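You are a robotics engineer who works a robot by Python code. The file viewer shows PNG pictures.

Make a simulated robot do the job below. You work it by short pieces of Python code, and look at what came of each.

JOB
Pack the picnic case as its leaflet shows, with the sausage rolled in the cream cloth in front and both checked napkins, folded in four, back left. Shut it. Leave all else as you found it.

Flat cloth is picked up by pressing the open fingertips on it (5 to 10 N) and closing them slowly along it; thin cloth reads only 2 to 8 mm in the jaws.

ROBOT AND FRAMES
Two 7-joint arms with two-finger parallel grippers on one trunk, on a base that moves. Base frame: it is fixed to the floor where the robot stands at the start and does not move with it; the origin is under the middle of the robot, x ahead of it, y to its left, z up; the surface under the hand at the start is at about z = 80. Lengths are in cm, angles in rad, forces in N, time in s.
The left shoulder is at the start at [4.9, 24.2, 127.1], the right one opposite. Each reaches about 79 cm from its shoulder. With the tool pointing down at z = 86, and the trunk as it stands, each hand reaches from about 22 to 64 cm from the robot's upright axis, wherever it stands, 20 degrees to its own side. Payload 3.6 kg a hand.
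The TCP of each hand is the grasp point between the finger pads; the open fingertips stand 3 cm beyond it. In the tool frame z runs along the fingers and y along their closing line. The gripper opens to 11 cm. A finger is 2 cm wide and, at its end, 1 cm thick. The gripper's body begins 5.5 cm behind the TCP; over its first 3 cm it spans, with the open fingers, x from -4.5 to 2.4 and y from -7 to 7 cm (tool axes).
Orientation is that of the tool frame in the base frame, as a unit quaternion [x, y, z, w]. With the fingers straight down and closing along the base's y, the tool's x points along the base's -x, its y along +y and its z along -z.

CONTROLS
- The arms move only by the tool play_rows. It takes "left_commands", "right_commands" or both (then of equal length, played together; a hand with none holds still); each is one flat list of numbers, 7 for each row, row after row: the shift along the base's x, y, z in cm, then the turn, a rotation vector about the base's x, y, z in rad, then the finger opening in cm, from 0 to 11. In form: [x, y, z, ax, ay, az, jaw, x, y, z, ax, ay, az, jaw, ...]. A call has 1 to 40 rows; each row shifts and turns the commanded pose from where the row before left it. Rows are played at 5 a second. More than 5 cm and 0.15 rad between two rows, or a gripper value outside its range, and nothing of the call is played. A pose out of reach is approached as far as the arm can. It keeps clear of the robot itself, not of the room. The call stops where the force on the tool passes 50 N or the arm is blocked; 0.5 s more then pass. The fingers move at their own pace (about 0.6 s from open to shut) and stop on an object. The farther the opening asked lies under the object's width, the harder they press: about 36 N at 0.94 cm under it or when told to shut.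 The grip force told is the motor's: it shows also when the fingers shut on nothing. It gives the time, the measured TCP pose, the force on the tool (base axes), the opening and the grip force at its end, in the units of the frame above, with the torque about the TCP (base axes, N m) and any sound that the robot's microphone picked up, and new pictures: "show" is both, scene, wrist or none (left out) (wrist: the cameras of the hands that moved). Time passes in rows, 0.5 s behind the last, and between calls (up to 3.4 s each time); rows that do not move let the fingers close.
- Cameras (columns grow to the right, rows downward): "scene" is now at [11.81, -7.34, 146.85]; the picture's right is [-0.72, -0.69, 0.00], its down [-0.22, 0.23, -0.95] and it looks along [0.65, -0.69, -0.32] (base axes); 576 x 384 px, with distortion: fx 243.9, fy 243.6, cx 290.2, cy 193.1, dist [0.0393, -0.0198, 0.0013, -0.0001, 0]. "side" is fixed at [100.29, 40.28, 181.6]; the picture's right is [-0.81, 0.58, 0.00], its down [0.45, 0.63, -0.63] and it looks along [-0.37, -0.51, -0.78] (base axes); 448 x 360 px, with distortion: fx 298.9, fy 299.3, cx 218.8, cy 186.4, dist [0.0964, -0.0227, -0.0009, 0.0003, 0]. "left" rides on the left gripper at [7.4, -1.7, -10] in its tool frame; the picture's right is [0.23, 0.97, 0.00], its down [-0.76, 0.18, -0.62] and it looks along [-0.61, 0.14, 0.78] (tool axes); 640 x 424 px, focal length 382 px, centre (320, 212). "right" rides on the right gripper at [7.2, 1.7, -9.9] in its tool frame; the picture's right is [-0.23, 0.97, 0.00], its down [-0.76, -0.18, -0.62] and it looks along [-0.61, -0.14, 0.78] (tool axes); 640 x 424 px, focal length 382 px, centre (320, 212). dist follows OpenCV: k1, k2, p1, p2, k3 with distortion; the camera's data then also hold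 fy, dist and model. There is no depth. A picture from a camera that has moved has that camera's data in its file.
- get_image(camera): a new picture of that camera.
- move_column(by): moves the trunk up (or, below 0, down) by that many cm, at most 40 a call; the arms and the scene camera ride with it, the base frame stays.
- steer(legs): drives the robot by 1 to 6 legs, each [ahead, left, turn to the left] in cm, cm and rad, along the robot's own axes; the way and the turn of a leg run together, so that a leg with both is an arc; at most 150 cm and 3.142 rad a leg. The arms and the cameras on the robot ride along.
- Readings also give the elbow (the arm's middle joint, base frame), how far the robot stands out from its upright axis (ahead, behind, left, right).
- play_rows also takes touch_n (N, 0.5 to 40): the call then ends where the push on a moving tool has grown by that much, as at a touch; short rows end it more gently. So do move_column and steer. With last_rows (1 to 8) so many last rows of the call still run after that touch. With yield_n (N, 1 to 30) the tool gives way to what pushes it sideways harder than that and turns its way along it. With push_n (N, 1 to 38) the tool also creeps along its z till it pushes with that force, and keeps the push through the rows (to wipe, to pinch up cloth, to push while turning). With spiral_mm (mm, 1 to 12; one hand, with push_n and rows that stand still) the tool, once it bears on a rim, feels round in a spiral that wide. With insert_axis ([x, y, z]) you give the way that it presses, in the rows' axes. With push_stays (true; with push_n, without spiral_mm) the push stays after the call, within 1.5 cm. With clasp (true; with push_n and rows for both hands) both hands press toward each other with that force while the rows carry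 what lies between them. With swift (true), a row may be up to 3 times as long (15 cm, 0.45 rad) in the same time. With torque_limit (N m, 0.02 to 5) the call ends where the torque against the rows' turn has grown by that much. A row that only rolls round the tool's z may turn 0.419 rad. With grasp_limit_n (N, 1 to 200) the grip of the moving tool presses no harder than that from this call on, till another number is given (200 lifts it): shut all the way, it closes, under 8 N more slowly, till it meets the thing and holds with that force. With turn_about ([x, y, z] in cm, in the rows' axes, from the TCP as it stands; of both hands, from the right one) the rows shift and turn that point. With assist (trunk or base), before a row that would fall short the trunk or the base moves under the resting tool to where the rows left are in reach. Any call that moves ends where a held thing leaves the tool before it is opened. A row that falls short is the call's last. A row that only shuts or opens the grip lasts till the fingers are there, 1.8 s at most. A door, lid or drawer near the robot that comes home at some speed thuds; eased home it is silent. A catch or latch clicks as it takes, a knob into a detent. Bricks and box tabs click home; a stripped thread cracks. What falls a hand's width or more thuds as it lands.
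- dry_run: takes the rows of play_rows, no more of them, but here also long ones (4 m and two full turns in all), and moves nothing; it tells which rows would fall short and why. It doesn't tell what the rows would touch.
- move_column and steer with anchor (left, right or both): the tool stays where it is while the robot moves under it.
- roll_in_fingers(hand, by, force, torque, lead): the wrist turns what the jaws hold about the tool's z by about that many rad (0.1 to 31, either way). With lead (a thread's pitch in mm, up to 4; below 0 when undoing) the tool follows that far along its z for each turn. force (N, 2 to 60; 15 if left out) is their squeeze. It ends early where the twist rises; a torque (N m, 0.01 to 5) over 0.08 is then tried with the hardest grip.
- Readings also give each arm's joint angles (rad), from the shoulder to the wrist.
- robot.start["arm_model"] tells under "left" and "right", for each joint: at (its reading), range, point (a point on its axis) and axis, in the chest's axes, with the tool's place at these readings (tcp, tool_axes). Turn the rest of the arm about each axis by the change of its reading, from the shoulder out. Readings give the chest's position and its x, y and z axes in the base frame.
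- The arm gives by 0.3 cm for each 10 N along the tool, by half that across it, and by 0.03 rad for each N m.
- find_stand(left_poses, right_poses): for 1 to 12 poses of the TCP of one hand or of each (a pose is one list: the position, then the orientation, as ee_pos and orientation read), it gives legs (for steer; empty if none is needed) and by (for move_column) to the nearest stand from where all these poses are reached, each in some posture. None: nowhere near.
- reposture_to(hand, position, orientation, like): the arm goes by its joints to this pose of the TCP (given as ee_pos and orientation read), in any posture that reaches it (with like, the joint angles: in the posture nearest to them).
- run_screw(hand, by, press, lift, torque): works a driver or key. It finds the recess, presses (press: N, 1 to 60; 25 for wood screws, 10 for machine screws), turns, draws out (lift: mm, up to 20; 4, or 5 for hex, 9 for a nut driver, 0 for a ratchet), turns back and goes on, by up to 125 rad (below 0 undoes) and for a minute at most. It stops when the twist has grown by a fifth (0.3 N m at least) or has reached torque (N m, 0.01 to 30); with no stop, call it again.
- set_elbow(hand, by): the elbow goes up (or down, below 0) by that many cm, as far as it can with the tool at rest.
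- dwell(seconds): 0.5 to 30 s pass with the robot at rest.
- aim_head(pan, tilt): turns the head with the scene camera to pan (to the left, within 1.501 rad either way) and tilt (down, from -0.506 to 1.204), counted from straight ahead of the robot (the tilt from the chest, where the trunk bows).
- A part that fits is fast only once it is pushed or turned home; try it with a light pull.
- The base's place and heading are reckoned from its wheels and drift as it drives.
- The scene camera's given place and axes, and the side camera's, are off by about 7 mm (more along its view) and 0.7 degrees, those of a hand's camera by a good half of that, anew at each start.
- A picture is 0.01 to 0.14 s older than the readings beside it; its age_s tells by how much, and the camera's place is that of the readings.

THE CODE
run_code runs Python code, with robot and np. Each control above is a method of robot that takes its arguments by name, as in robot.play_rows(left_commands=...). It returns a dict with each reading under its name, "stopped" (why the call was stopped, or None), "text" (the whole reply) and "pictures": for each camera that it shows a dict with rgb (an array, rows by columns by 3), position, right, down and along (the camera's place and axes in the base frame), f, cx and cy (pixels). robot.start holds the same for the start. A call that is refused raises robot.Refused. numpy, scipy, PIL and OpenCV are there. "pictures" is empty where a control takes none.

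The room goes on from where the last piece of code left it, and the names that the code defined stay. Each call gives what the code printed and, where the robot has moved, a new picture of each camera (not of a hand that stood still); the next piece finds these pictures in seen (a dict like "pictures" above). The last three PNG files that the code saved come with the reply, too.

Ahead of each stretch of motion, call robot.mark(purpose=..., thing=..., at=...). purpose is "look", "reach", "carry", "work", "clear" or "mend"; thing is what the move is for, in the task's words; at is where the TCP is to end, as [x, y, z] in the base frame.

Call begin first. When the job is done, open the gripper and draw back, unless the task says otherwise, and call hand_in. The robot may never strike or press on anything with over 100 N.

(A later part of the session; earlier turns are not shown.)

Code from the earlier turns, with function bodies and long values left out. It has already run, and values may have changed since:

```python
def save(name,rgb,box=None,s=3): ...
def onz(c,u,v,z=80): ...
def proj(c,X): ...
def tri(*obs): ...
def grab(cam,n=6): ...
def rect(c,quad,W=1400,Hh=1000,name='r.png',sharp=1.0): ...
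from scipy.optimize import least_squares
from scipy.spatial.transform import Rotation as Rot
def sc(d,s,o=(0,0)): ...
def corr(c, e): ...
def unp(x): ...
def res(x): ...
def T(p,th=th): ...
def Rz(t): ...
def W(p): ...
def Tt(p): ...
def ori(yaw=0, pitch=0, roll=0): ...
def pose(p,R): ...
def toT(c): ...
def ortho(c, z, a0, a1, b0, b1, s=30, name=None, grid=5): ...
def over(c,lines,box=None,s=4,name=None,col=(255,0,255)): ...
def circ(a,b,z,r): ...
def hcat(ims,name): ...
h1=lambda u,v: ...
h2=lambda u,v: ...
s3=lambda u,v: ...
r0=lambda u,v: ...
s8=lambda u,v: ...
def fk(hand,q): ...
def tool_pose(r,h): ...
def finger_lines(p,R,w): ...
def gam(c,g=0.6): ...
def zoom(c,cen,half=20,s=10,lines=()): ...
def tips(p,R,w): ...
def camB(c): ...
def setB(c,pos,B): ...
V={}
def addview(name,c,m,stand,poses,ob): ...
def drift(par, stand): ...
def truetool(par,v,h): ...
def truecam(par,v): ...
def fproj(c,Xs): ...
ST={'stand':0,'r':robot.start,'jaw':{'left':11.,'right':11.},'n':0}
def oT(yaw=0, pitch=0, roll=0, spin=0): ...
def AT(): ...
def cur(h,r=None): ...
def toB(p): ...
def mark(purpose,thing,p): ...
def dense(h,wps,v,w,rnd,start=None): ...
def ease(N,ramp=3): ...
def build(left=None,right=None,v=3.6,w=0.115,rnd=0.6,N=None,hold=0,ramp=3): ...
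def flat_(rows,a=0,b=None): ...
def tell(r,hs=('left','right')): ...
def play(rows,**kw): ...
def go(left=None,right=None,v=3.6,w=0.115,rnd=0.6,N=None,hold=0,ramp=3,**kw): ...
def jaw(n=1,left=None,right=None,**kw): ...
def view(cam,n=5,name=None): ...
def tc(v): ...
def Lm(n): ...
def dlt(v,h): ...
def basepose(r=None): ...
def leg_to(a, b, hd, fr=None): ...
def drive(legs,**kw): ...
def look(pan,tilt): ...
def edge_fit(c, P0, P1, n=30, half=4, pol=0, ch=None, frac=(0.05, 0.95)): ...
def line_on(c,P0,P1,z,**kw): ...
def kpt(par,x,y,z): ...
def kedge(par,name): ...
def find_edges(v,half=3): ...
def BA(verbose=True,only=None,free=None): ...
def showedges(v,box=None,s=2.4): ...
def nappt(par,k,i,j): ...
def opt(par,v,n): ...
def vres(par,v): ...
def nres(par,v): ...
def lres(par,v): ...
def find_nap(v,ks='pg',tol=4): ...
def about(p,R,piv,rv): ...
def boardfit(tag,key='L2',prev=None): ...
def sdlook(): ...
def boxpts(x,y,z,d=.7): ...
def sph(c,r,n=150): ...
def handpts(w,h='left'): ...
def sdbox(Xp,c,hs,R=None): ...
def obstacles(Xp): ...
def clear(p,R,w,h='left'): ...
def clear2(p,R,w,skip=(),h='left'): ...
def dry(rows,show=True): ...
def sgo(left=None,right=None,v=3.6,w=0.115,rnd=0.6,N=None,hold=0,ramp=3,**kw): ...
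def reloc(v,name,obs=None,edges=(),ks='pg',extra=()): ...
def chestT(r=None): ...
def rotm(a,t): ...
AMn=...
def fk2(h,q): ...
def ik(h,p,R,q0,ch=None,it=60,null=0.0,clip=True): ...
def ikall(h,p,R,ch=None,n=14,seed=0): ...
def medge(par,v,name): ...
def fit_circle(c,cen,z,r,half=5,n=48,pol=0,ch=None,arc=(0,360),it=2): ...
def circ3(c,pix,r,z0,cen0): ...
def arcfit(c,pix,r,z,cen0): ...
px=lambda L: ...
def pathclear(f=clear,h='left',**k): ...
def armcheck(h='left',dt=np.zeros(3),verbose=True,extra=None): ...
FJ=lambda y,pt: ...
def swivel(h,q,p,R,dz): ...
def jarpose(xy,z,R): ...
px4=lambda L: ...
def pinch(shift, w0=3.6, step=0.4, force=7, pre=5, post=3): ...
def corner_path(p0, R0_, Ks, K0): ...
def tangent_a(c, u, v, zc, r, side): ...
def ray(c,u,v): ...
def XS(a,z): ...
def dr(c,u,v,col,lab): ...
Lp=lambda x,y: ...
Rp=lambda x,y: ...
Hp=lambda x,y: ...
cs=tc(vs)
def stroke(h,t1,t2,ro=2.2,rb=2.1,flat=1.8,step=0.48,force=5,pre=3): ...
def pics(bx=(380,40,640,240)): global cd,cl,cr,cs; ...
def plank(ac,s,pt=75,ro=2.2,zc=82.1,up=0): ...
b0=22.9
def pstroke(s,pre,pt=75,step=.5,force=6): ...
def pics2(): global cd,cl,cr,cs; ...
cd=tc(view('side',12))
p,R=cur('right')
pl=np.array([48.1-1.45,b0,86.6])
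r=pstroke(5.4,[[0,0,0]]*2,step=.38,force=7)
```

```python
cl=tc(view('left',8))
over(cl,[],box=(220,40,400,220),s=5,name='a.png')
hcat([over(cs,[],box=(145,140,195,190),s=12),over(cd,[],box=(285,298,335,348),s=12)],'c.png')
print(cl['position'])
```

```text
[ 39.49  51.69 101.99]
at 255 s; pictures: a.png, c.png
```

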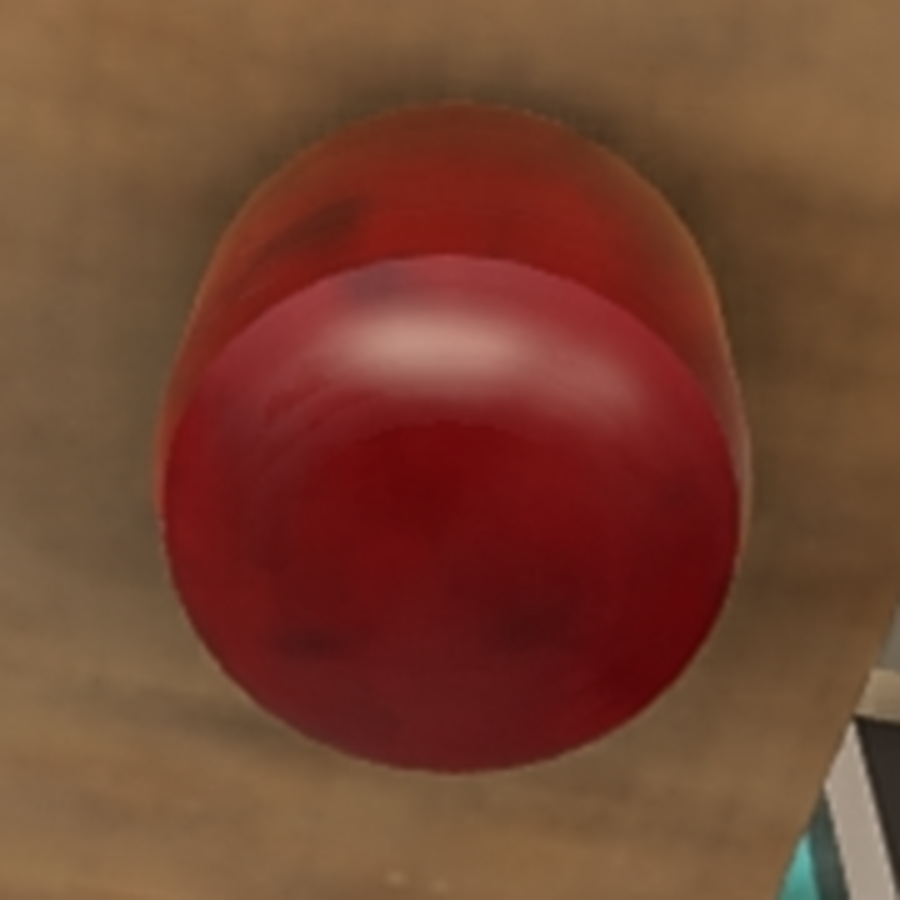

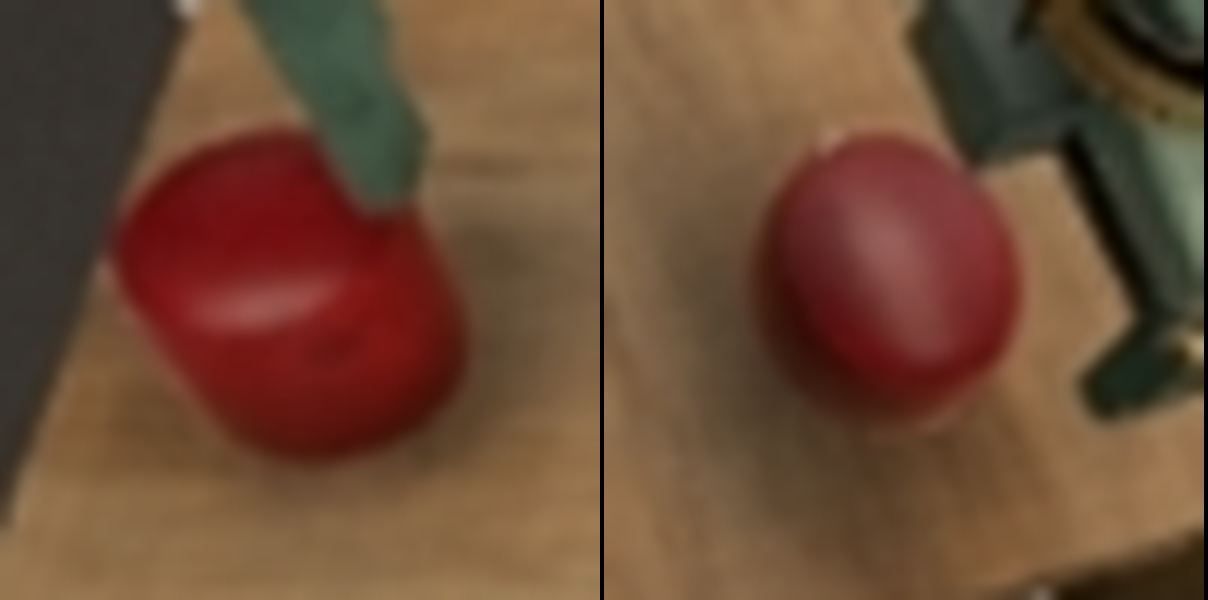

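```python
from scipy.spatial import ConvexHull
Lq=lambda x,y:(220+x/5,40+y/5);Hq=lambda x,y:(145+x/12,140+y/12);Sq=lambda x,y:(285+(x-604)/12,298+y/12)
silL=[Lq(*p) for p in[(450,100),(330,130),(240,205),(185,330),(157,450),(170,580),(240,700),(350,757),(450,772),(570,750),(690,665),(745,550),(748,440),(715,285),(660,185),(560,118)]]
ringL=[Lq(*p) for p in[(450,254),(330,277),(220,355),(168,470),(580,285),(690,375),(738,490),(240,700),(450,772),(690,665)]]
silH=[Hq(*p) for p in[(115,250),(150,185),(215,140),(280,128),(150,330),(220,425),(310,462),(390,440),(455,385),(467,335),(445,265)]]
silS=[Sq(*p) for p in[(880,132),(810,155),(765,225),(752,295),(775,370),(830,415),(900,425),(975,385),(1015,320),(1015,250),(975,175)]]
def amodel(x,dxy=(0,0)):
    a,b,R,z1,z2,zt,rb=x;th=np.linspace(0,2*np.pi,60,endpoint=False);o=[]
    for r_,z in((rb,80),(R,z1),(R,(z1+z2)/2),(R*.985,z2),(R*.6,z2+(zt-z2)*.8),(.1,zt)): o.append(np.c_[a+dxy[0]+r_*np.cos(th),b+dxy[1]+r_*np.sin(th),np.full(60,z)])
    return o
def hd(c,Xs,pix):
    H=ConvexHull(proj(c,np.vstack(Xs)));return (np.array(pix)@H.equations[:,:2].T+H.equations[:,2]).max(1)
def f_(x):
    m=amodel(x[:7]);return np.r_[hd(cl,m,silL),hd(cl,[m[3]],ringL),2*hd(cs,amodel(x[:7],x[7:9]),silH),2*hd(cd,amodel(x[:7],x[9:11]),silS),x[7:]*.5,(x[6]-x[2]*.8)*2]
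s=least_squares(f_,[48.2,53.1,3,81,85,86,2.4,0,0,0,0],diff_step=None);print(s.x.round(2),np.abs(s.fun).max().round(2));AP=s.x
print('ring only',[arcfit(cl,ringL,r_,z,[48,53]) for r_,z in((2.85,85),)])
# placing pose: clearances and reach
for yaw in(-45,-35,-25,-15,0):
    for z in(86.2,87):
        print(yaw,z,clear(np.array([72.95,-46.7,z]),oT(yaw,0),6.8,'left'),clear(np.array([72.95,-46.7,z]),Rot.from_rotvec([0,-np.radians(10),0])*oT(yaw,0),6.8,'left'))
```

```text
[48.48 53.26  2.9  81.14 85.44 84.87  1.93 -0.36 -0.45 -0.09 -0.11] 2.61
ring only [(array([48.72, 53.29]), array([ 0.05,  0.03,  0.02, -0.01,  0.04,  0.03,  0.04,  0.13,  0.03,  0.06]))]
-45 86.2 (0.3, 'body', 'lid') (0.4, 'body', 'case')
-45 87 (0.5, 'body', 'lid') (0.8, 'fin', 'case')
-35 86.2 (0.5, 'fin', 'case') (0.4, 'body', 'case')
-35 87 (0.5, 'fin', 'case') (0.5, 'fin', 'case')
-25 86.2 (0.2, 'fin', 'case') (0.2, 'fin', 'case')
-25 87 (0.2, 'fin', 'case') (0.2, 'fin', 'case')
-15 86.2 (0.1, 'fin', 'case') (0.1, 'fin', 'case')
-15 87 (0.1, 'fin', 'case') (0.1, 'fin', 'case')
0 86.2 (0.2, 'fin', 'case') (0.2, 'fin', 'case')
0 87 (0.2, 'fin', 'case') (0.2, 'fin', 'case')
at 255 s; pictures: none, as the robot has not moved
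```

```python
def chest_at(a,b,hd):
    a0,b0_,h0=basepose();cp,cR=chestT();Q=Rz(np.radians(hd-h0)).as_matrix()
    return Q@(cp-[a0,b0_,0])+[a,b,0],Q@cR
def ikq(h,p,R,q0,ch):
    q,err,el=ik(h,np.array(p,float),R,q0,ch,it=80,null=.3);rg=AMn[h]['rg'];return q,err,el,np.min(np.delete(np.minimum(q-rg[:,0],rg[:,1]-q),3))
qL=np.array(ST['r']['left_joint angles']);qR=np.array(ST['r']['right_joint angles'])
for st in[(4,-30,-45),(4,-25,-50),(4,-35,-45),(2,-35,-45),(4,-40,-35),(4,-35,-55),(0,-30,-55),(4,-20,-56),(4,-45,-30)]:
    ch=chest_at(*st);sh=ch[0]+ch[1]@[1.95,24.2,0]
    out=[]
    for z in(86.7,95):
        q,err,el,mg=ikq('left',[72.95,-46.7,z],oT(-38,0),qL,ch);out.append((round(err,2),round(mg,2),q.round(2).tolist(),el.round(0).tolist()))
    print(st,sh.round(0),out)
for pt,rl in((0,0),(10,0),(15,0),(20,0)):
    R=Rot.from_rotvec([0,-np.radians(pt),0])*oT(90,0);p=np.array([53.3,22.7,82.5])-2.2*R.as_matrix()[:,2]
    rows=build(right=[([55,22.7,89],FJ(0,70),9),([50,22.7,93],Rot.from_rotvec([0,-np.radians(35),0])*oT(130,0),7),(p-5*R.as_matrix()[:,2],R,6.5),(p,)]);print(pt,p,end=' ');dry(rows);print(pathclear(h='right',a=('right',)))
```

```text
(4, -30, -45) [ 26. -18. 120.] [(np.float64(3.9), np.float64(0.0), [1.61, 0.62, -1.97, 0.87, -1.72, 1.39, -3.0], [56.0, -26.0, 116.0]), (np.float64(3.97), np.float64(0.0), [1.81, 0.68, -2.03, 1.01, -1.73, 1.53, -3.0], [57.0, -24.0, 121.0])]
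(4, -25, -50) [ 27. -15. 120.] [(np.float64(3.92), np.float64(0.0), [1.59, 0.61, -1.95, 0.78, -1.72, 1.41, -3.0], [56.0, -25.0, 116.0]), (np.float64(3.78), np.float64(0.0), [1.79, 0.68, -2.01, 0.93, -1.73, 1.55, -3.0], [57.0, -23.0, 121.0])]
(4, -35, -45) [ 26. -23. 120.] [(np.float64(2.88), np.float64(0.0), [1.64, 0.79, -2.0, 1.08, -1.76, 1.34, -3.0], [57.0, -25.0, 117.0]), (np.float64(3.37), np.float64(0.0), [1.86, 0.84, -2.06, 1.19, -1.77, 1.5, -3.0], [57.0, -24.0, 122.0])]
(2, -35, -45) [ 24. -23. 120.] [(np.float64(5.06), np.float64(0.0), [1.62, 0.74, -2.0, 0.93, -1.71, 1.36, -3.0], [55.0, -27.0, 117.0]), (np.float64(5.26), np.float64(0.0), [1.84, 0.8, -2.07, 1.06, -1.72, 1.51, -3.0], [55.0, -25.0, 122.0])]
(4, -40, -35) [ 24. -24. 120.] [(np.float64(5.33), np.float64(0.0), [1.64, 0.6, -2.03, 0.95, -1.69, 1.35, -3.0], [55.0, -27.0, 117.0]), (np.float64(5.55), np.float64(0.0), [1.84, 0.65, -2.08, 1.07, -1.7, 1.49, -3.0], [55.0, -26.0, 122.0])]
(4, -35, -55) [ 28. -27. 120.] [(np.float64(1.31), np.float64(0.0), [1.61, 1.13, -1.92, 1.3, -1.87, 1.35, -3.0], [59.0, -24.0, 117.0]), (np.float64(2.39), np.float64(0.0), [1.88, 1.19, -2.02, 1.4, -1.91, 1.56, -3.0], [59.0, -23.0, 121.0])]
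(0, -30, -55) [ 24. -22. 120.] [(np.float64(5.57), np.float64(0.0), [1.59, 0.87, -1.95, 0.87, -1.7, 1.38, -3.0], [54.0, -27.0, 116.0]), (np.float64(5.67), np.float64(0.0), [1.84, 0.94, -2.07, 1.0, -1.74, 1.53, -3.0], [55.0, -25.0, 121.0])]
(4, -20, -56) [ 28. -12. 120.] [(np.float64(4.11), np.float64(0.0), [1.56, 0.63, -1.92, 0.69, -1.72, 1.43, -3.0], [56.0, -25.0, 115.0]), (np.float64(3.74), np.float64(0.0), [1.77, 0.71, -2.0, 0.86, -1.74, 1.57, -3.0], [57.0, -23.0, 120.0])]
(4, -45, -30) [ 22. -28. 120.] [(np.float64(6.72), np.float64(0.0), [1.65, 0.57, -2.04, 0.94, -1.68, 1.34, -3.0], [53.0, -29.0, 117.0]), (np.float64(6.93), np.float64(0.0), [1.84, 0.63, -2.09, 1.07, -1.68, 1.49, -3.0], [53.0, -27.0, 122.0])]
0 [53.3 22.7 84.7] dry(22): right hand would fall short: row 19, 20, 21 (row 19: the arm is stretched; short by 0.6 cm and 0.087 rad; the last pose is in reach with the trunk moved by -20.0 cm; with assist the robot looks for a place from which the rows are in reach)
(1.7, 'fin', 'table')
10 [52.92 22.7  84.67] dry(22): every row is in reach
(1.0, 'fin', 'table')
15 [52.73 22.7  84.63] dry(21): every row is in reach
(0.7, 'fin', 'table')
20 [52.55 22.7  84.57] dry(21): every row is in reach
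(0.3, 'fin', 'table')
at 255 s; pictures: scene, side
```

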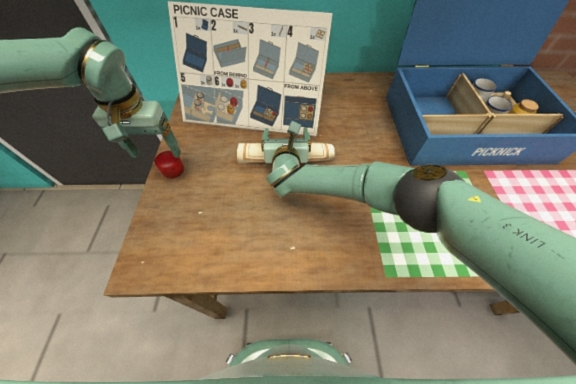

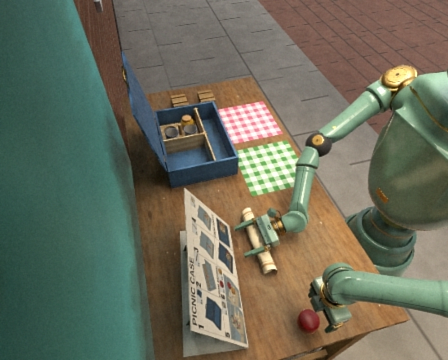

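```python
for k,v in V.items():
    if v['m']=='H': print(k,v['stand'],tc(v)['position'].round(1))
for st in[(4,-35,-62),(4,-30,-65),(3,-35,-68),(4,-25,-70),(2,-35,-75),(4,-40,-60),(2,-40,-70)]:
    ch=chest_at(*st);sh=ch[0]+ch[1]@[1.95,24.2,0]
    for yaw in(-38,-30):
      out=[]
      for z in(86.7,96):
        q,err,el,mg=ikq('left',[72.95,-46.7,z],oT(yaw,0),qL,ch);out.append((float(round(err,2)),float(round(mg,2)),q.round(2).tolist(),el.round(0).tolist()))
      print(st,yaw,sh.round(0),out)
print('other branch')
for st in[(4,-30,-45),(4,-40,-35),(4,-45,-30),(4,-35,-40)]:
    print(st,ikall('left',np.array([72.95,-46.7,86.7]),oT(-40,0),chest_at(*st)))
print('yaw 0')
for st in[(4,-30,-45),(4,-40,-35),(4,-45,-30)]:
    q,err,el,mg=ikq('left',[72.95,-46.7,86.7],oT(0,0),qL,chest_at(*st));print(st,err,mg,q.round(2))
print('tilted')
for st in[(4,-30,-50),(4,-35,-45)]:
  for rv in([10,0,0],[-10,0,0],[0,-10,0]):
    q,err,el,mg=ikq('left',[72.95,-46.7,86.7],Rot.from_rotvec(np.radians(rv))*oT(-38,0),qL,chest_at(*st));print(st,rv,err,mg,q.round(2))
```

```text
H1 0 [ 14.2   5.  143.6]
H2 0 [ 11.9  -4.1 141.8]
H3 1 [ 20.7 -29.1 136.2]
H4 1 [ 20.7 -29.1 136.3]
H5 1 [ 20.7 -29.1 136.3]
H6 1 [ 20.7 -29.1 136.3]
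H10 1 [ 20.7 -29.1 136.1]
H11 1 [ 20.7 -29.1 136.1]
H12 2 [ 18.3 -25.2 136.4]
H13 2 [ 18.3 -25.2 136.4]
H20 2 [ 18.2 -25.2 136.5]
H26 2 [ 18.2 -25.2 136.4]
H27 3 [  6.5  22.4 133.2]
(4, -35, -62) -38 [ 29. -30. 120.] [(1.09, 0.0, [1.48, 1.35, -1.76, 1.4, -1.94, 1.37, -3.0], [59.0, -24.0, 117.0]), (3.15, 0.0, [1.78, 1.43, -1.82, 1.51, -2.06, 1.68, -3.0], [59.0, -22.0, 120.0])]
(4, -35, -62) -30 [ 29. -30. 120.] [(0.01, 0.08, [1.42, 1.35, -1.69, 1.41, -1.96, 1.38, -2.92], [59.0, -24.0, 117.0]), (0.52, 0.0, [1.69, 1.43, -1.71, 1.51, -2.08, 1.7, -3.0], [59.0, -22.0, 119.0])]
(4, -30, -65) -38 [ 29. -26. 120.] [(0.54, 0.0, [1.49, 1.3, -1.77, 1.33, -1.92, 1.37, -3.0], [60.0, -24.0, 117.0]), (2.28, 0.0, [1.82, 1.38, -1.87, 1.44, -2.03, 1.66, -3.0], [60.0, -21.0, 120.0])]
(4, -30, -65) -30 [ 29. -26. 120.] [(0.01, 0.11, [1.45, 1.3, -1.72, 1.33, -1.94, 1.39, -2.89], [60.0, -23.0, 117.0]), (0.0, 0.01, [1.73, 1.38, -1.76, 1.44, -2.06, 1.69, -2.99], [60.0, -21.0, 120.0])]
(3, -35, -68) -38 [ 28. -32. 120.] [(1.86, 0.0, [1.15, 1.51, -1.45, 1.42, -1.92, 1.34, -3.0], [58.0, -25.0, 118.0]), (3.89, 0.0, [0.86, 1.61, -0.91, 1.52, -2.03, 1.65, -3.0], [58.0, -23.0, 120.0])]
(3, -35, -68) -30 [ 28. -32. 120.] [(0.0, 0.05, [1.11, 1.51, -1.4, 1.42, -1.92, 1.35, -2.96], [58.0, -25.0, 118.0]), (1.15, 0.0, [0.95, 1.61, -1.0, 1.52, -2.04, 1.66, -3.0], [58.0, -23.0, 120.0])]
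(4, -25, -70) -38 [ 29. -23. 120.] [(0.28, 0.0, [1.46, 1.31, -1.74, 1.27, -1.9, 1.38, -3.0], [60.0, -23.0, 117.0]), (1.93, 0.0, [1.8, 1.38, -1.84, 1.38, -2.02, 1.67, -3.0], [60.0, -21.0, 120.0])]
(4, -25, -70) -30 [ 29. -23. 120.] [(0.01, 0.12, [1.43, 1.31, -1.69, 1.27, -1.92, 1.39, -2.88], [60.0, -23.0, 117.0]), (0.0, 0.03, [1.71, 1.39, -1.74, 1.38, -2.05, 1.69, -2.97], [60.0, -21.0, 119.0])]
(2, -35, -75) -38 [ 27. -36. 120.] [(2.34, 0.0, [0.55, 1.69, -1.06, 1.42, -1.63, 1.12, -3.0], [57.0, -28.0, 122.0]), (3.67, 0.0, [0.47, 1.89, -0.89, 1.52, -1.55, 1.26, -3.0], [56.0, -27.0, 128.0])]
(2, -35, -75) -30 [ 27. -36. 120.] [(0.0, 0.02, [0.61, 1.69, -1.11, 1.42, -1.64, 1.13, -2.98], [57.0, -28.0, 121.0]), (0.89, 0.0, [0.46, 1.89, -0.89, 1.52, -1.54, 1.26, -3.0], [56.0, -27.0, 128.0])]
(4, -40, -60) -38 [ 28. -34. 120.] [(2.0, 0.0, [1.4, 1.43, -1.69, 1.47, -1.96, 1.36, -3.0], [58.0, -25.0, 117.0]), (4.44, 0.0, [1.59, 1.51, -1.6, 1.57, -2.1, 1.71, -3.0], [57.0, -23.0, 119.0])]
(4, -40, -60) -30 [ 28. -34. 120.] [(0.0, 0.03, [1.32, 1.43, -1.6, 1.47, -1.97, 1.38, -2.97], [58.0, -25.0, 117.0]), (1.69, 0.0, [1.52, 1.51, -1.53, 1.57, -2.11, 1.71, -3.0], [57.0, -23.0, 119.0])]
(2, -40, -70) -38 [ 27. -38. 120.] [(3.1, 0.0, [0.5, 1.68, -1.0, 1.45, -1.66, 1.13, -3.0], [57.0, -29.0, 122.0]), (4.47, 0.0, [0.41, 1.89, -0.83, 1.55, -1.55, 1.26, -3.0], [55.0, -28.0, 128.0])]
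(2, -40, -70) -30 [ 27. -38. 120.] [(0.35, 0.0, [0.58, 1.68, -1.07, 1.45, -1.68, 1.15, -3.0], [57.0, -29.0, 121.0]), (1.68, 0.0, [0.41, 1.9, -0.83, 1.55, -1.55, 1.25, -3.0], [55.0, -28.0, 128.0])]
other branch
(4, -30, -45) {(-1, 1): (np.float64(1.01), [1.26, 0.61, -1.1, 0.87, 1.72, -1.79, 0.83], [55.0, -25.0, 109.0]), (1, 1): (np.float64(0.26), [1.25, -0.14, 1.09, 0.87, 1.56, 1.91, 2.0], [45.0, -40.0, 107.0])}
(4, -40, -35) {(-1, 1): (np.float64(1.01), [1.27, 0.6, -1.17, 0.95, 1.76, -1.78, 0.75], [53.0, -26.0, 110.0]), (1, 1): (np.float64(0.22), [1.17, -0.18, 0.91, 0.94, 1.65, 2.02, 1.83], [44.0, -43.0, 106.0])}
(4, -45, -30) {(1, 1): (np.float64(0.22), [1.15, -0.18, 0.85, 0.94, 1.67, 2.04, 1.77], [44.0, -44.0, 105.0]), (-1, 1): (np.float64(0.98), [1.26, 0.58, -1.14, 0.94, 1.73, -1.8, 0.69], [52.0, -28.0, 109.0])}
(4, -35, -40) {(-1, 1): (np.float64(1.01), [1.25, 0.61, -1.12, 0.92, 1.73, -1.79, 0.81], [54.0, -25.0, 109.0]), (1, 1): (np.float64(0.24), [1.2, -0.17, 0.99, 0.92, 1.61, 1.97, 1.91], [45.0, -41.0, 106.0])}
yaw 0
(4, -30, -45) 0.009861522212126075 0.45373544698422297 [ 1.55  0.64 -1.82  0.87 -1.87  1.46 -2.55]
(4, -40, -35) 0.010602864981996696 0.37885065065547474 [ 1.57  0.62 -1.85  0.95 -1.87  1.44 -2.62]
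(4, -45, -30) 0.012239721249382912 0.3101295694036521 [ 1.57  0.6  -1.86  0.94 -1.86  1.44 -2.69]
tilted
(4, -30, -50) [10, 0, 0] 3.8205816644405193 0.0 [ 1.65  0.66 -2.08  0.87 -1.77  1.52 -3.  ]
(4, -30, -50) [-10, 0, 0] 1.7767142559744427 0.0 [ 1.56  0.92 -1.83  1.14 -1.73  1.21 -3.  ]
(4, -30, -50) [0, -10, 0] 0.012905154378432749 0.15365112270449854 [ 1.65  0.85 -1.99  1.22 -1.98  1.26 -2.85]
(4, -35, -45) [10, 0, 0] 3.9188881516795893 0.0 [ 1.67  0.66 -2.11  0.94 -1.77  1.49 -3.  ]
(4, -35, -45) [-10, 0, 0] 2.7063940164565534 0.0 [ 1.58  0.91 -1.87  1.17 -1.72  1.2  -3.  ]
(4, -35, -45) [0, -10, 0] 0.01343922174522229 0.12603247740645163 [ 1.66  0.85 -2.01  1.27 -1.98  1.24 -2.88]
at 255 s; pictures: none, as the robot has not moved
```

```python
for yaw,pt in((-40,15),(-40,22),(-35,22),(-45,25)):
    R=oT(yaw,pt);G=np.array([72.95,-46.7,84.9]);p=G-1.8*R.as_matrix()[:,2]
    print(yaw,pt,p.round(2),clear(p,R,6.6,'left'),'tip z',(R.apply(handpts(6,'left')['fin'])+p)[:,2].min().round(2),'body z',(R.apply(handpts(6,'left')['body'])+p)[:,2].min().round(2))
    for st in[(3,-30,-45),(3,-35,-35),(0,-35,-40),(3,-40,-25),(0,-40,-30),(3,-28,-35)]:
        out=[]
        for dz in(0,10):
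            q,err,el,mg=ikq('left',p+[0,0,dz],R,qL,chest_at(*st));out.append((float(round(err,2)),float(round(mg,2)),float(q[3].round(2))))
        print('   ',st,out,el.round(0))
```

```text
-40 15 [ 72.59 -46.4   86.64] (1.0, 'fin', 'case') tip z 83.48 body z 91.33
    (3, -30, -45) [(0.0, 0.13, 1.2), (0.0, 0.06, 1.33)] [ 56. -18. 122.]
    (3, -35, -35) [(0.0, 0.01, 1.1), (0.63, 0.0, 1.23)] [ 54. -20. 122.]
    (0, -35, -40) [(1.58, 0.0, 1.04), (2.19, 0.0, 1.18)] [ 52. -21. 122.]
    (3, -40, -25) [(3.17, 0.0, 0.95), (3.42, 0.0, 1.1)] [ 51. -22. 122.]
    (0, -40, -30) [(4.92, 0.0, 0.89), (4.93, 0.0, 1.04)] [ 49. -23. 122.]
    (3, -28, -35) [(1.73, 0.0, 0.79), (1.63, 0.0, 0.96)] [ 53. -20. 121.]
-40 22 [ 72.43 -46.27  86.57] (1.0, 'fin', 'case') tip z 83.41 body z 90.77
    (3, -30, -45) [(0.01, 0.33, 1.33), (0.01, 0.23, 1.46)] [ 56. -16. 122.]
    (3, -35, -35) [(0.01, 0.22, 1.24), (0.01, 0.14, 1.38)] [ 54. -17. 122.]
    (0, -35, -40) [(0.0, 0.11, 1.19), (0.0, 0.05, 1.33)] [ 52. -18. 121.]
    (3, -40, -25) [(0.0, 0.04, 1.11), (0.1, 0.0, 1.25)] [ 51. -19. 122.]
    (0, -40, -30) [(1.05, 0.0, 1.06), (1.58, 0.0, 1.2)] [ 49. -20. 122.]
    (3, -28, -35) [(0.0, 0.15, 0.99), (0.0, 0.12, 1.15)] [ 53. -17. 121.]
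-35 22 [ 72.4  -46.31  86.57] (0.9, 'fin', 'case') tip z 83.41 body z 90.77
    (3, -30, -45) [(0.01, 0.45, 1.34), (0.01, 0.33, 1.47)] [ 56. -16. 122.]
    (3, -35, -35) [(0.01, 0.33, 1.25), (0.01, 0.25, 1.38)] [ 54. -17. 122.]
    (0, -35, -40) [(0.01, 0.24, 1.2), (0.01, 0.16, 1.34)] [ 52. -18. 121.]
    (3, -40, -25) [(0.0, 0.17, 1.12), (0.0, 0.11, 1.26)] [ 51. -19. 122.]
    (0, -40, -30) [(0.0, 0.08, 1.07), (0.0, 0.04, 1.22)] [ 49. -20. 121.]
    (3, -28, -35) [(0.01, 0.27, 1.0), (0.01, 0.23, 1.15)] [ 53. -17. 121.]
-45 25 [ 72.41 -46.16  86.53] (1.1, 'fin', 'case') tip z 83.39 body z 90.5
    (3, -30, -45) [(0.01, 0.3, 1.37), (0.01, 0.19, 1.5)] [ 56. -15. 121.]
    (3, -35, -35) [(0.0, 0.17, 1.28), (0.0, 0.09, 1.42)] [ 54. -16. 122.]
    (0, -35, -40) [(0.0, 0.06, 1.23), (0.14, 0.0, 1.37)] [ 52. -17. 121.]
    (3, -40, -25) [(0.39, 0.0, 1.15), (1.11, 0.0, 1.3)] [ 51. -18. 122.]
    (0, -40, -30) [(2.34, 0.0, 1.1), (2.77, 0.0, 1.25)] [ 49. -19. 122.]
    (3, -28, -35) [(0.0, 0.12, 1.05), (0.0, 0.08, 1.2)] [ 54. -16. 121.]
at 255 s; pictures: none, as the robot has not moved
```

```python
Ry=lambda pt:Rot.from_rotvec([0,-np.radians(pt),0])
RA=oT(0,22);GA=np.array([48.55,53.28,84.0]);zA=RA.as_matrix()[:,2];pA=GA-1.8*zA
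RR=Ry(10)*oT(90,0);zR=RR.as_matrix()[:,2];pRo=np.array([53.4,22.7,82.55])-2.15*zR
rows=build(left=[(pA-5*zA,RA,8.0),(pA,RA,7.6)],right=[([56.6,22.75,87],FJ(0,74),10),([53.5,22.7,91.5],Ry(52)*oT(160,0),9),([51.5,22.7,92.3],Ry(25)*oT(120,0),7.5),(pRo-4.6*zR,RR,6.8)],v=2.2,w=.13,rnd=.6,hold=1)
print(dry(rows),pathclear(h='right',a=('right',)),pathclear(h='left'))
PR,QR,JR=ST['path']['right']
for p,R,j in zip(PR,QR,JR):
    X=np.vstack([R.apply(x)+p for x in handpts(j,'right').values()]);print(round(float(np.hypot(X[:,0]-53.4,X[:,2]-82.4).min()-2.3),1),end=' ')
```

```text
dry(20): every row is in reach
True (1.8, 'body', 'table') (2.5, 'fin', 'table')
-0.0 0.4 1.1 2.2 2.5 2.5 2.5 2.6 2.5 2.7 3.0 3.5 4.0 4.3 4.1 3.7 3.4 3.1 2.9 2.9
at 255 s; pictures: scene, side
```

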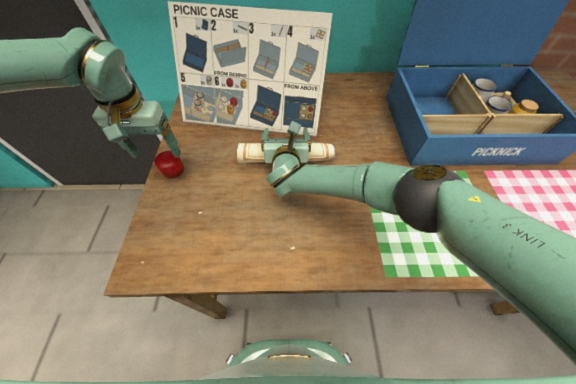

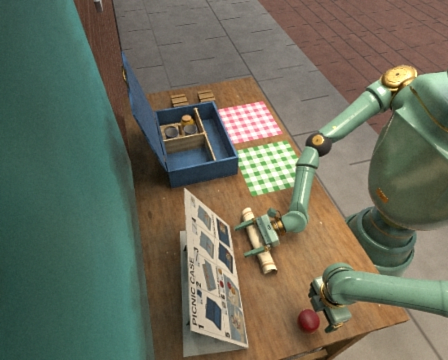

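```python
mark('reach','apple',pA)
r=play(rows)
cl=tc(view('left'));cr=tc(view('right'));cs=tc(view('scene'));cd=tc(view('side'))
over(cr,[],box=(100,0,640,300),s=2.4,name='b.png')
hcat([ortho(cs,82.2,40,65,3,42,18),ortho(cd,82.2,40,65,3,42,18)],'o2.png')
```

```text
left p [47.94 53.24 85.7 ] z [ 0.37  0.   -0.93] yaw -0.05 w 7.7 gf 0.0 F [0.23 0.52 0.2 ] M [-0.03  0.08 -0.04] q [ 1.68  0.86 -2.08  1.59 -2.22  0.93 -2.4 ] elb [ 20.83  68.28 117.9 ]
right p [52.22 22.71 89.03] z [ 0.17 -0.01 -0.98] yaw 89.95 w 6.91 gf 0.1 F [-0.46  0.36  0.1 ] M [-0.06 -0.06  0.  ] q [ 1.28 -0.17 -1.03  0.7   1.28 -1.78 -0.3 ] elb [ 25.71   5.56 108.9 ]
t 259.4 chest [4.53, 22.96, 120.13] stopped: None ["left joints allow a turn about the tool's z of: [0.873, -5.934]", "right joints allow a turn about the tool's z of: [3.316, -2.618]"]
at 259 s; pictures: scene, right, left, side, b.png, o2.png
```

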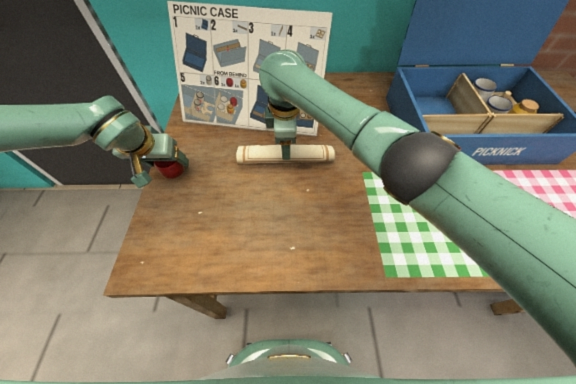

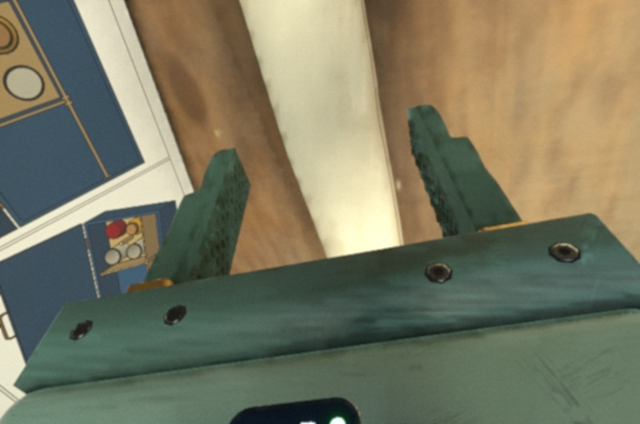

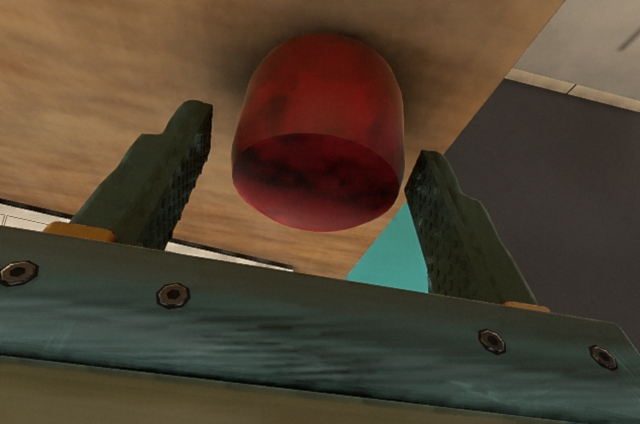

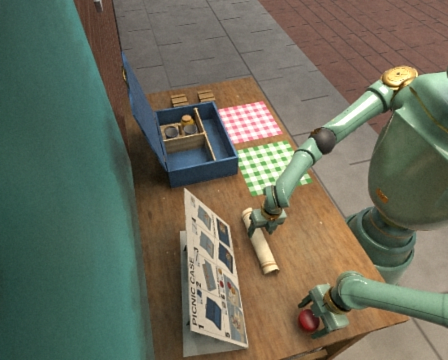

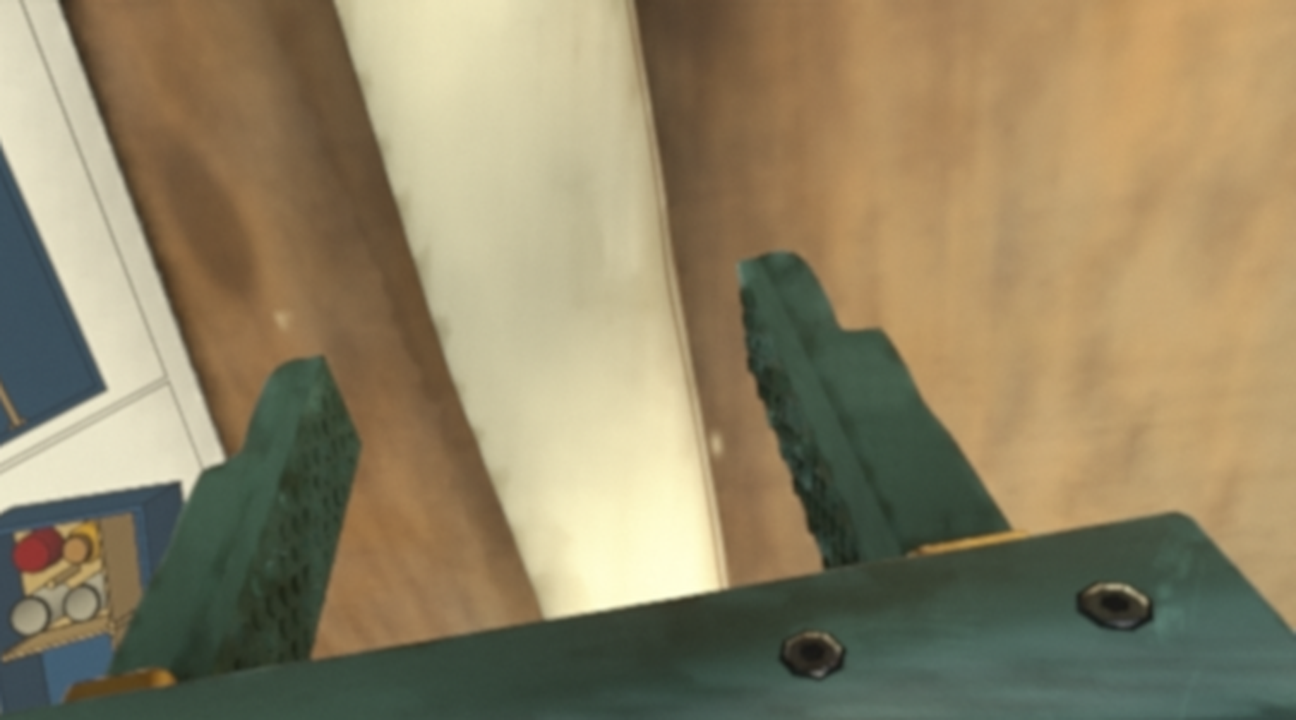

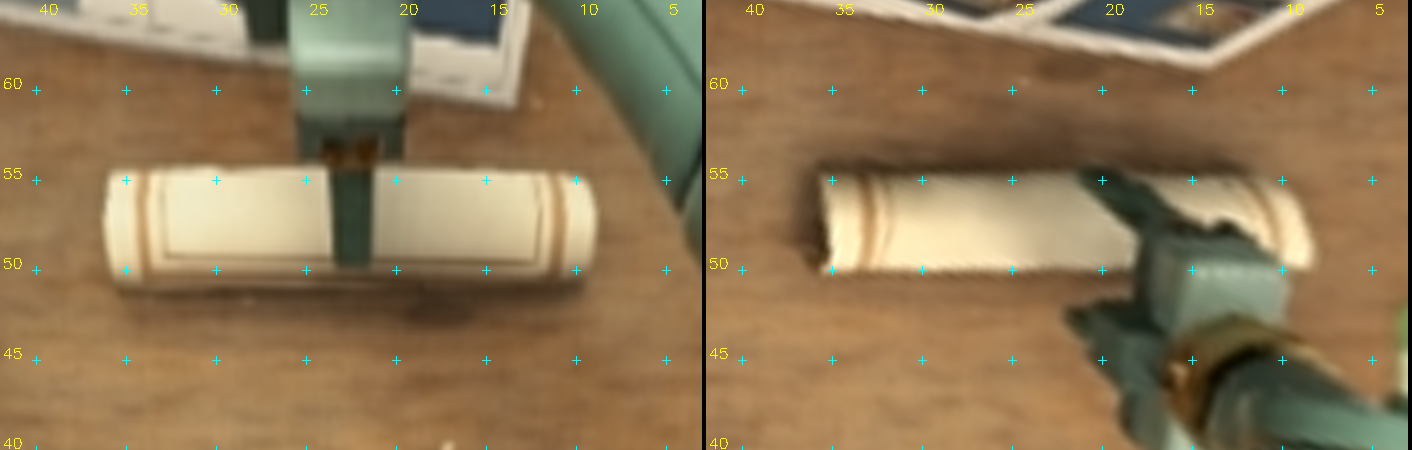

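```python
for (u,v),sd in(((440,330),-1),((380,130),-1),((510,520),-1),((685,320),1),((655,120),1),((715,520),1)):
    p,d=ray(cr,100+u/2.4,v/2.4);print(round(tangent_a(cr,100+u/2.4,v/2.4,82.5,2.2,sd),2),(p+d*(82.5-p[2])/d[2]).round(1))
ringL2=[(233,172),(245,150),(275,137),(310,133),(350,141),(385,163),(399,190),(390,212),(360,227),(325,231),(285,224),(250,203)]
pts=lambda z:np.array([onz(cl,u,v,z)[:2] for u,v in ringL2])
for z in(85.0,85.4,85.8):
    s=least_squares(lambda x:np.linalg.norm(pts(z)-x[:2],axis=1)-x[2],[48,53,3]);print(z,s.x.round(2),np.abs(s.fun).max().round(2))
```

```text
53.44 [55.8 23.6 82.5]
53.32 [55.7 19.4 82.5]
53.26 [55.6 29.1 82.5]
52.81 [50.6 24.1 82.5]
52.81 [50.6 20.1 82.5]
52.8 [50.6 29.6 82.5]
85.0 [48.69 53.37  2.91] 0.14
85.4 [48.09 53.29  2.75] 0.14
85.8 [47.48 53.2   2.59] 0.13
at 259 s; pictures: none, as the robot has not moved
```

```python
r=jaw(1,left=0,grasp_limit_n=12)
pRo=np.array([53.15,22.7,82.5])-2.15*zR
mark('reach','sausage in the cream cloth',pRo)
r=sgo(right=[(pRo,RR,6.5)],v=1.2,ramp=2)
r=jaw(1,right=0,grasp_limit_n=13)
cr=tc(view('right'));cl=tc(view('left'))
```

```text
left p [47.89 53.27 85.6 ] z [ 0.37  0.   -0.93] yaw -0.05 w 5.9 gf 9.5 F [0.33 0.55 0.3 ] M [-0.01  0.07 -0.03] q [ 1.68  0.86 -2.08  1.59 -2.22  0.93 -2.4 ] elb [ 20.71  68.36 117.78]
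t 261.1 chest [4.55, 22.97, 120.13] stopped: None ['left_mean force: [0.32, 0.32, 0.2]', 'right_mean force: [-0.34, 0.43, -0.01]', "left joints allow a turn about the tool's z of: [0.873, -5.934]"]
dry(6): every row is in reach
right p [52.81 22.69 84.6 ] z [ 0.17  0.01 -0.98] yaw 89.88 w 6.62 gf 0.1 F [-0.42  0.27 -0.1 ] M [-0.05 -0.05 -0.01] q [ 1.29 -0.26 -1.05  0.42  1.2  -1.54 -0.5 ] elb [ 25.     8.31 109.21]
t 263.0 chest [4.55, 22.97, 120.13] stopped: None ["right joints allow a turn about the tool's z of: [3.491, -2.443]"]
right p [52.85 22.7  84.65] z [ 0.17  0.01 -0.99] yaw 89.88 w 4.07 gf 10.6 F [-0.51 -0.62  0.7 ] M [-0.07 -0.02  0.  ] q [ 1.29 -0.27 -1.04  0.4   1.2  -1.53 -0.51] elb [ 25.01   8.53 109.4 ]
t 265.4 chest [4.53, 23.01, 120.13] stopped: None ['left_mean force: [0.17, 0.25, 0.11]', 'right_mean force: [-0.28, 0.41, 0.07]', "right joints allow a turn about the tool's z of: [3.491, -2.443]"]
at 265 s; pictures: scene, right, left, side
```

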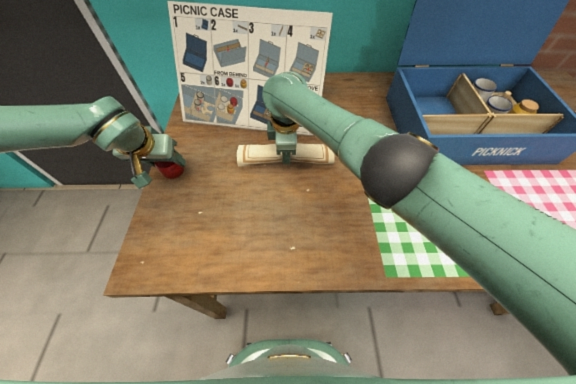

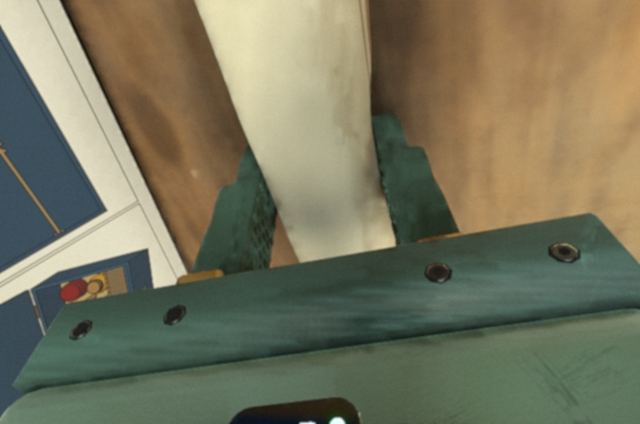

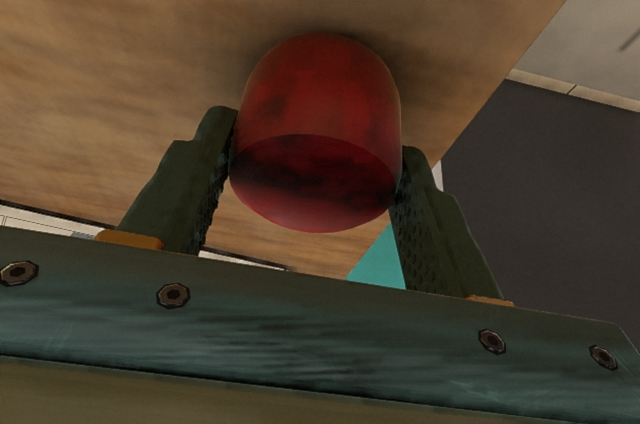

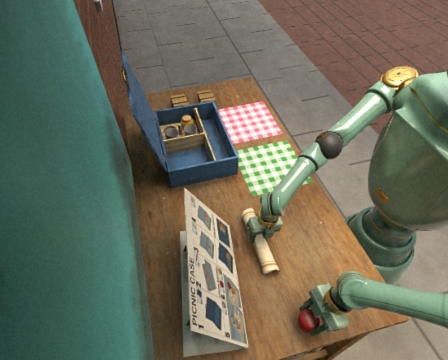

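```python
pLc,_=cur('left');pRc,_=cur('right')
cL=np.array([47.5,52,99.]);cRr=np.array([41.5,15,96.])
mark('carry','apple',[72.4,-46.3,86.6])
rows=build(left=[(pLc+[0,0,4],RA,0),(cL,RA,0)],right=[(pRc+[-.7,0,3.5],RR,0),(cRr,oT(90,0),0)],v=2.2,rnd=1,hold=2)
assert dry(rows)
r=play(rows)
def arcpath(leg,fr=None,n=12):
    a0,b0_,h0=fr or basepose();o=[]
    for s_ in np.linspace(0,1,n):
        d=leg[2]*s_
        M=np.array([[np.sin(d),-(1-np.cos(d))],[1-np.cos(d),np.sin(d)]])/leg[2] if abs(leg[2])>1e-4 else np.eye(2)*s_
        q=Rz(np.radians(h0)).apply(np.r_[M@leg[:2],0]);o.append((a0+q[0],b0_+q[1],h0+np.degrees(d)))
    return o
def drivecheck(leg,hs=('left','right')):
    a0,b0_,h0=basepose()
    for a,b,hd in arcpath(leg):
        Q=Rz(np.radians(hd-h0));s_='%.1f %.1f %.0f'%(a,b,hd)
        for h in hs:
            p,R=cur(h);p2=Q.apply(p-[a0,b0_,0])+[a,b,0];s_+=' | %s %s'%(p2.round(0),clear(p2,Q*R,6,h))
        print(s_)
leg=leg_to(2,-33,-38);print(leg);drivecheck(leg)
cr=tc(view('right'));cs=tc(view('scene'))
over(cs,[],box=(230,120,420,240),s=6,name='c.png')
```

```text
dry(13): every row is in reach
left p [47.56 51.97 99.03] z [ 0.37 -0.   -0.93] yaw 0.01 w 5.9 gf 9.3 F [-0.14  0.37 -1.8 ] M [-0.01  0.02 -0.03] q [ 1.98  0.93 -2.04  1.76 -2.1   1.23 -2.56] elb [ 18.89  69.78 124.19]
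right p [41.44 14.98 95.99] z [ 0.  0. -1.] yaw 90.16 w 4.07 gf 10.9 F [-0.07  0.19 -2.5 ] M [-0.03 -0.    0.01] q [ 1.24  0.27 -1.07  1.53  2.   -2.41  0.39] elb [ 25.26  -7.98 107.4 ]
t 268.3 chest [4.55, 22.96, 120.16] stopped: None ['left_mean force: [0.06, 0.24, -1.58]', 'right_mean force: [-0.14, 0.22, -2.59]', "left joints allow a turn about the tool's z of: [0.524, -6.109]", "right joints allow a turn about the tool's z of: [2.793, -3.491]"]
[29.85, -49.7, -0.6443]
-9.3 22.8 -1 | [48. 52. 99.] (15.9, 'fin', 'table') | [41. 15. 96.] (13.0, 'fin', 'table')
-6.8 18.2 -4 | [52. 44. 99.] (15.9, 'fin', 'table') | [43.  7. 96.] (13.0, 'fin', 'table')
-4.6 13.4 -8 | [55. 36. 99.] (13.8, 'fin', 'leaf') | [45. -0. 96.] (10.4, 'fin', 'case')
-2.7 8.5 -11 | [58. 27. 99.] (10.1, 'fin', 'leaf') | [46. -8. 96.] (3.1, 'fin', 'case')
-1.0 3.5 -15 | [61. 19. 99.] (6.4, 'fin', 'leaf') | [ 47. -16.  96.] (2.3, 'fin', 'case')
0.3 -1.6 -18 | [63. 10. 99.] (3.1, 'fin', 'leaf') | [ 47. -24.  96.] (2.3, 'fin', 'case')
1.4 -6.7 -21 | [65.  1. 99.] (7.6, 'fin', 'leaf') | [ 46. -32.  96.] (2.3, 'fin', 'case')
2.1 -12.0 -25 | [66. -8. 99.] (5.2, 'fin', 'case') | [ 46. -39.  96.] (2.3, 'fin', 'case')
2.5 -17.2 -28 | [ 66. -17.  99.] (5.2, 'fin', 'case') | [ 44. -47.  96.] (2.4, 'fin', 'case')
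2.7 -22.5 -31 | [ 66. -26.  99.] (7.0, 'fin', 'div') | [ 43. -55.  96.] (4.6, 'fin', 'case')
2.5 -27.8 -35 | [ 66. -35.  99.] (6.5, 'fin', 'div') | [ 40. -62.  96.] (11.9, 'fin', 'case')
2.0 -33.0 -38 | [ 65. -44.  99.] (6.9, 'fin', 'case') | [ 38. -70.  96.] (13.0, 'fin', 'table')
at 268 s; pictures: scene, right, left, side, c.png
```

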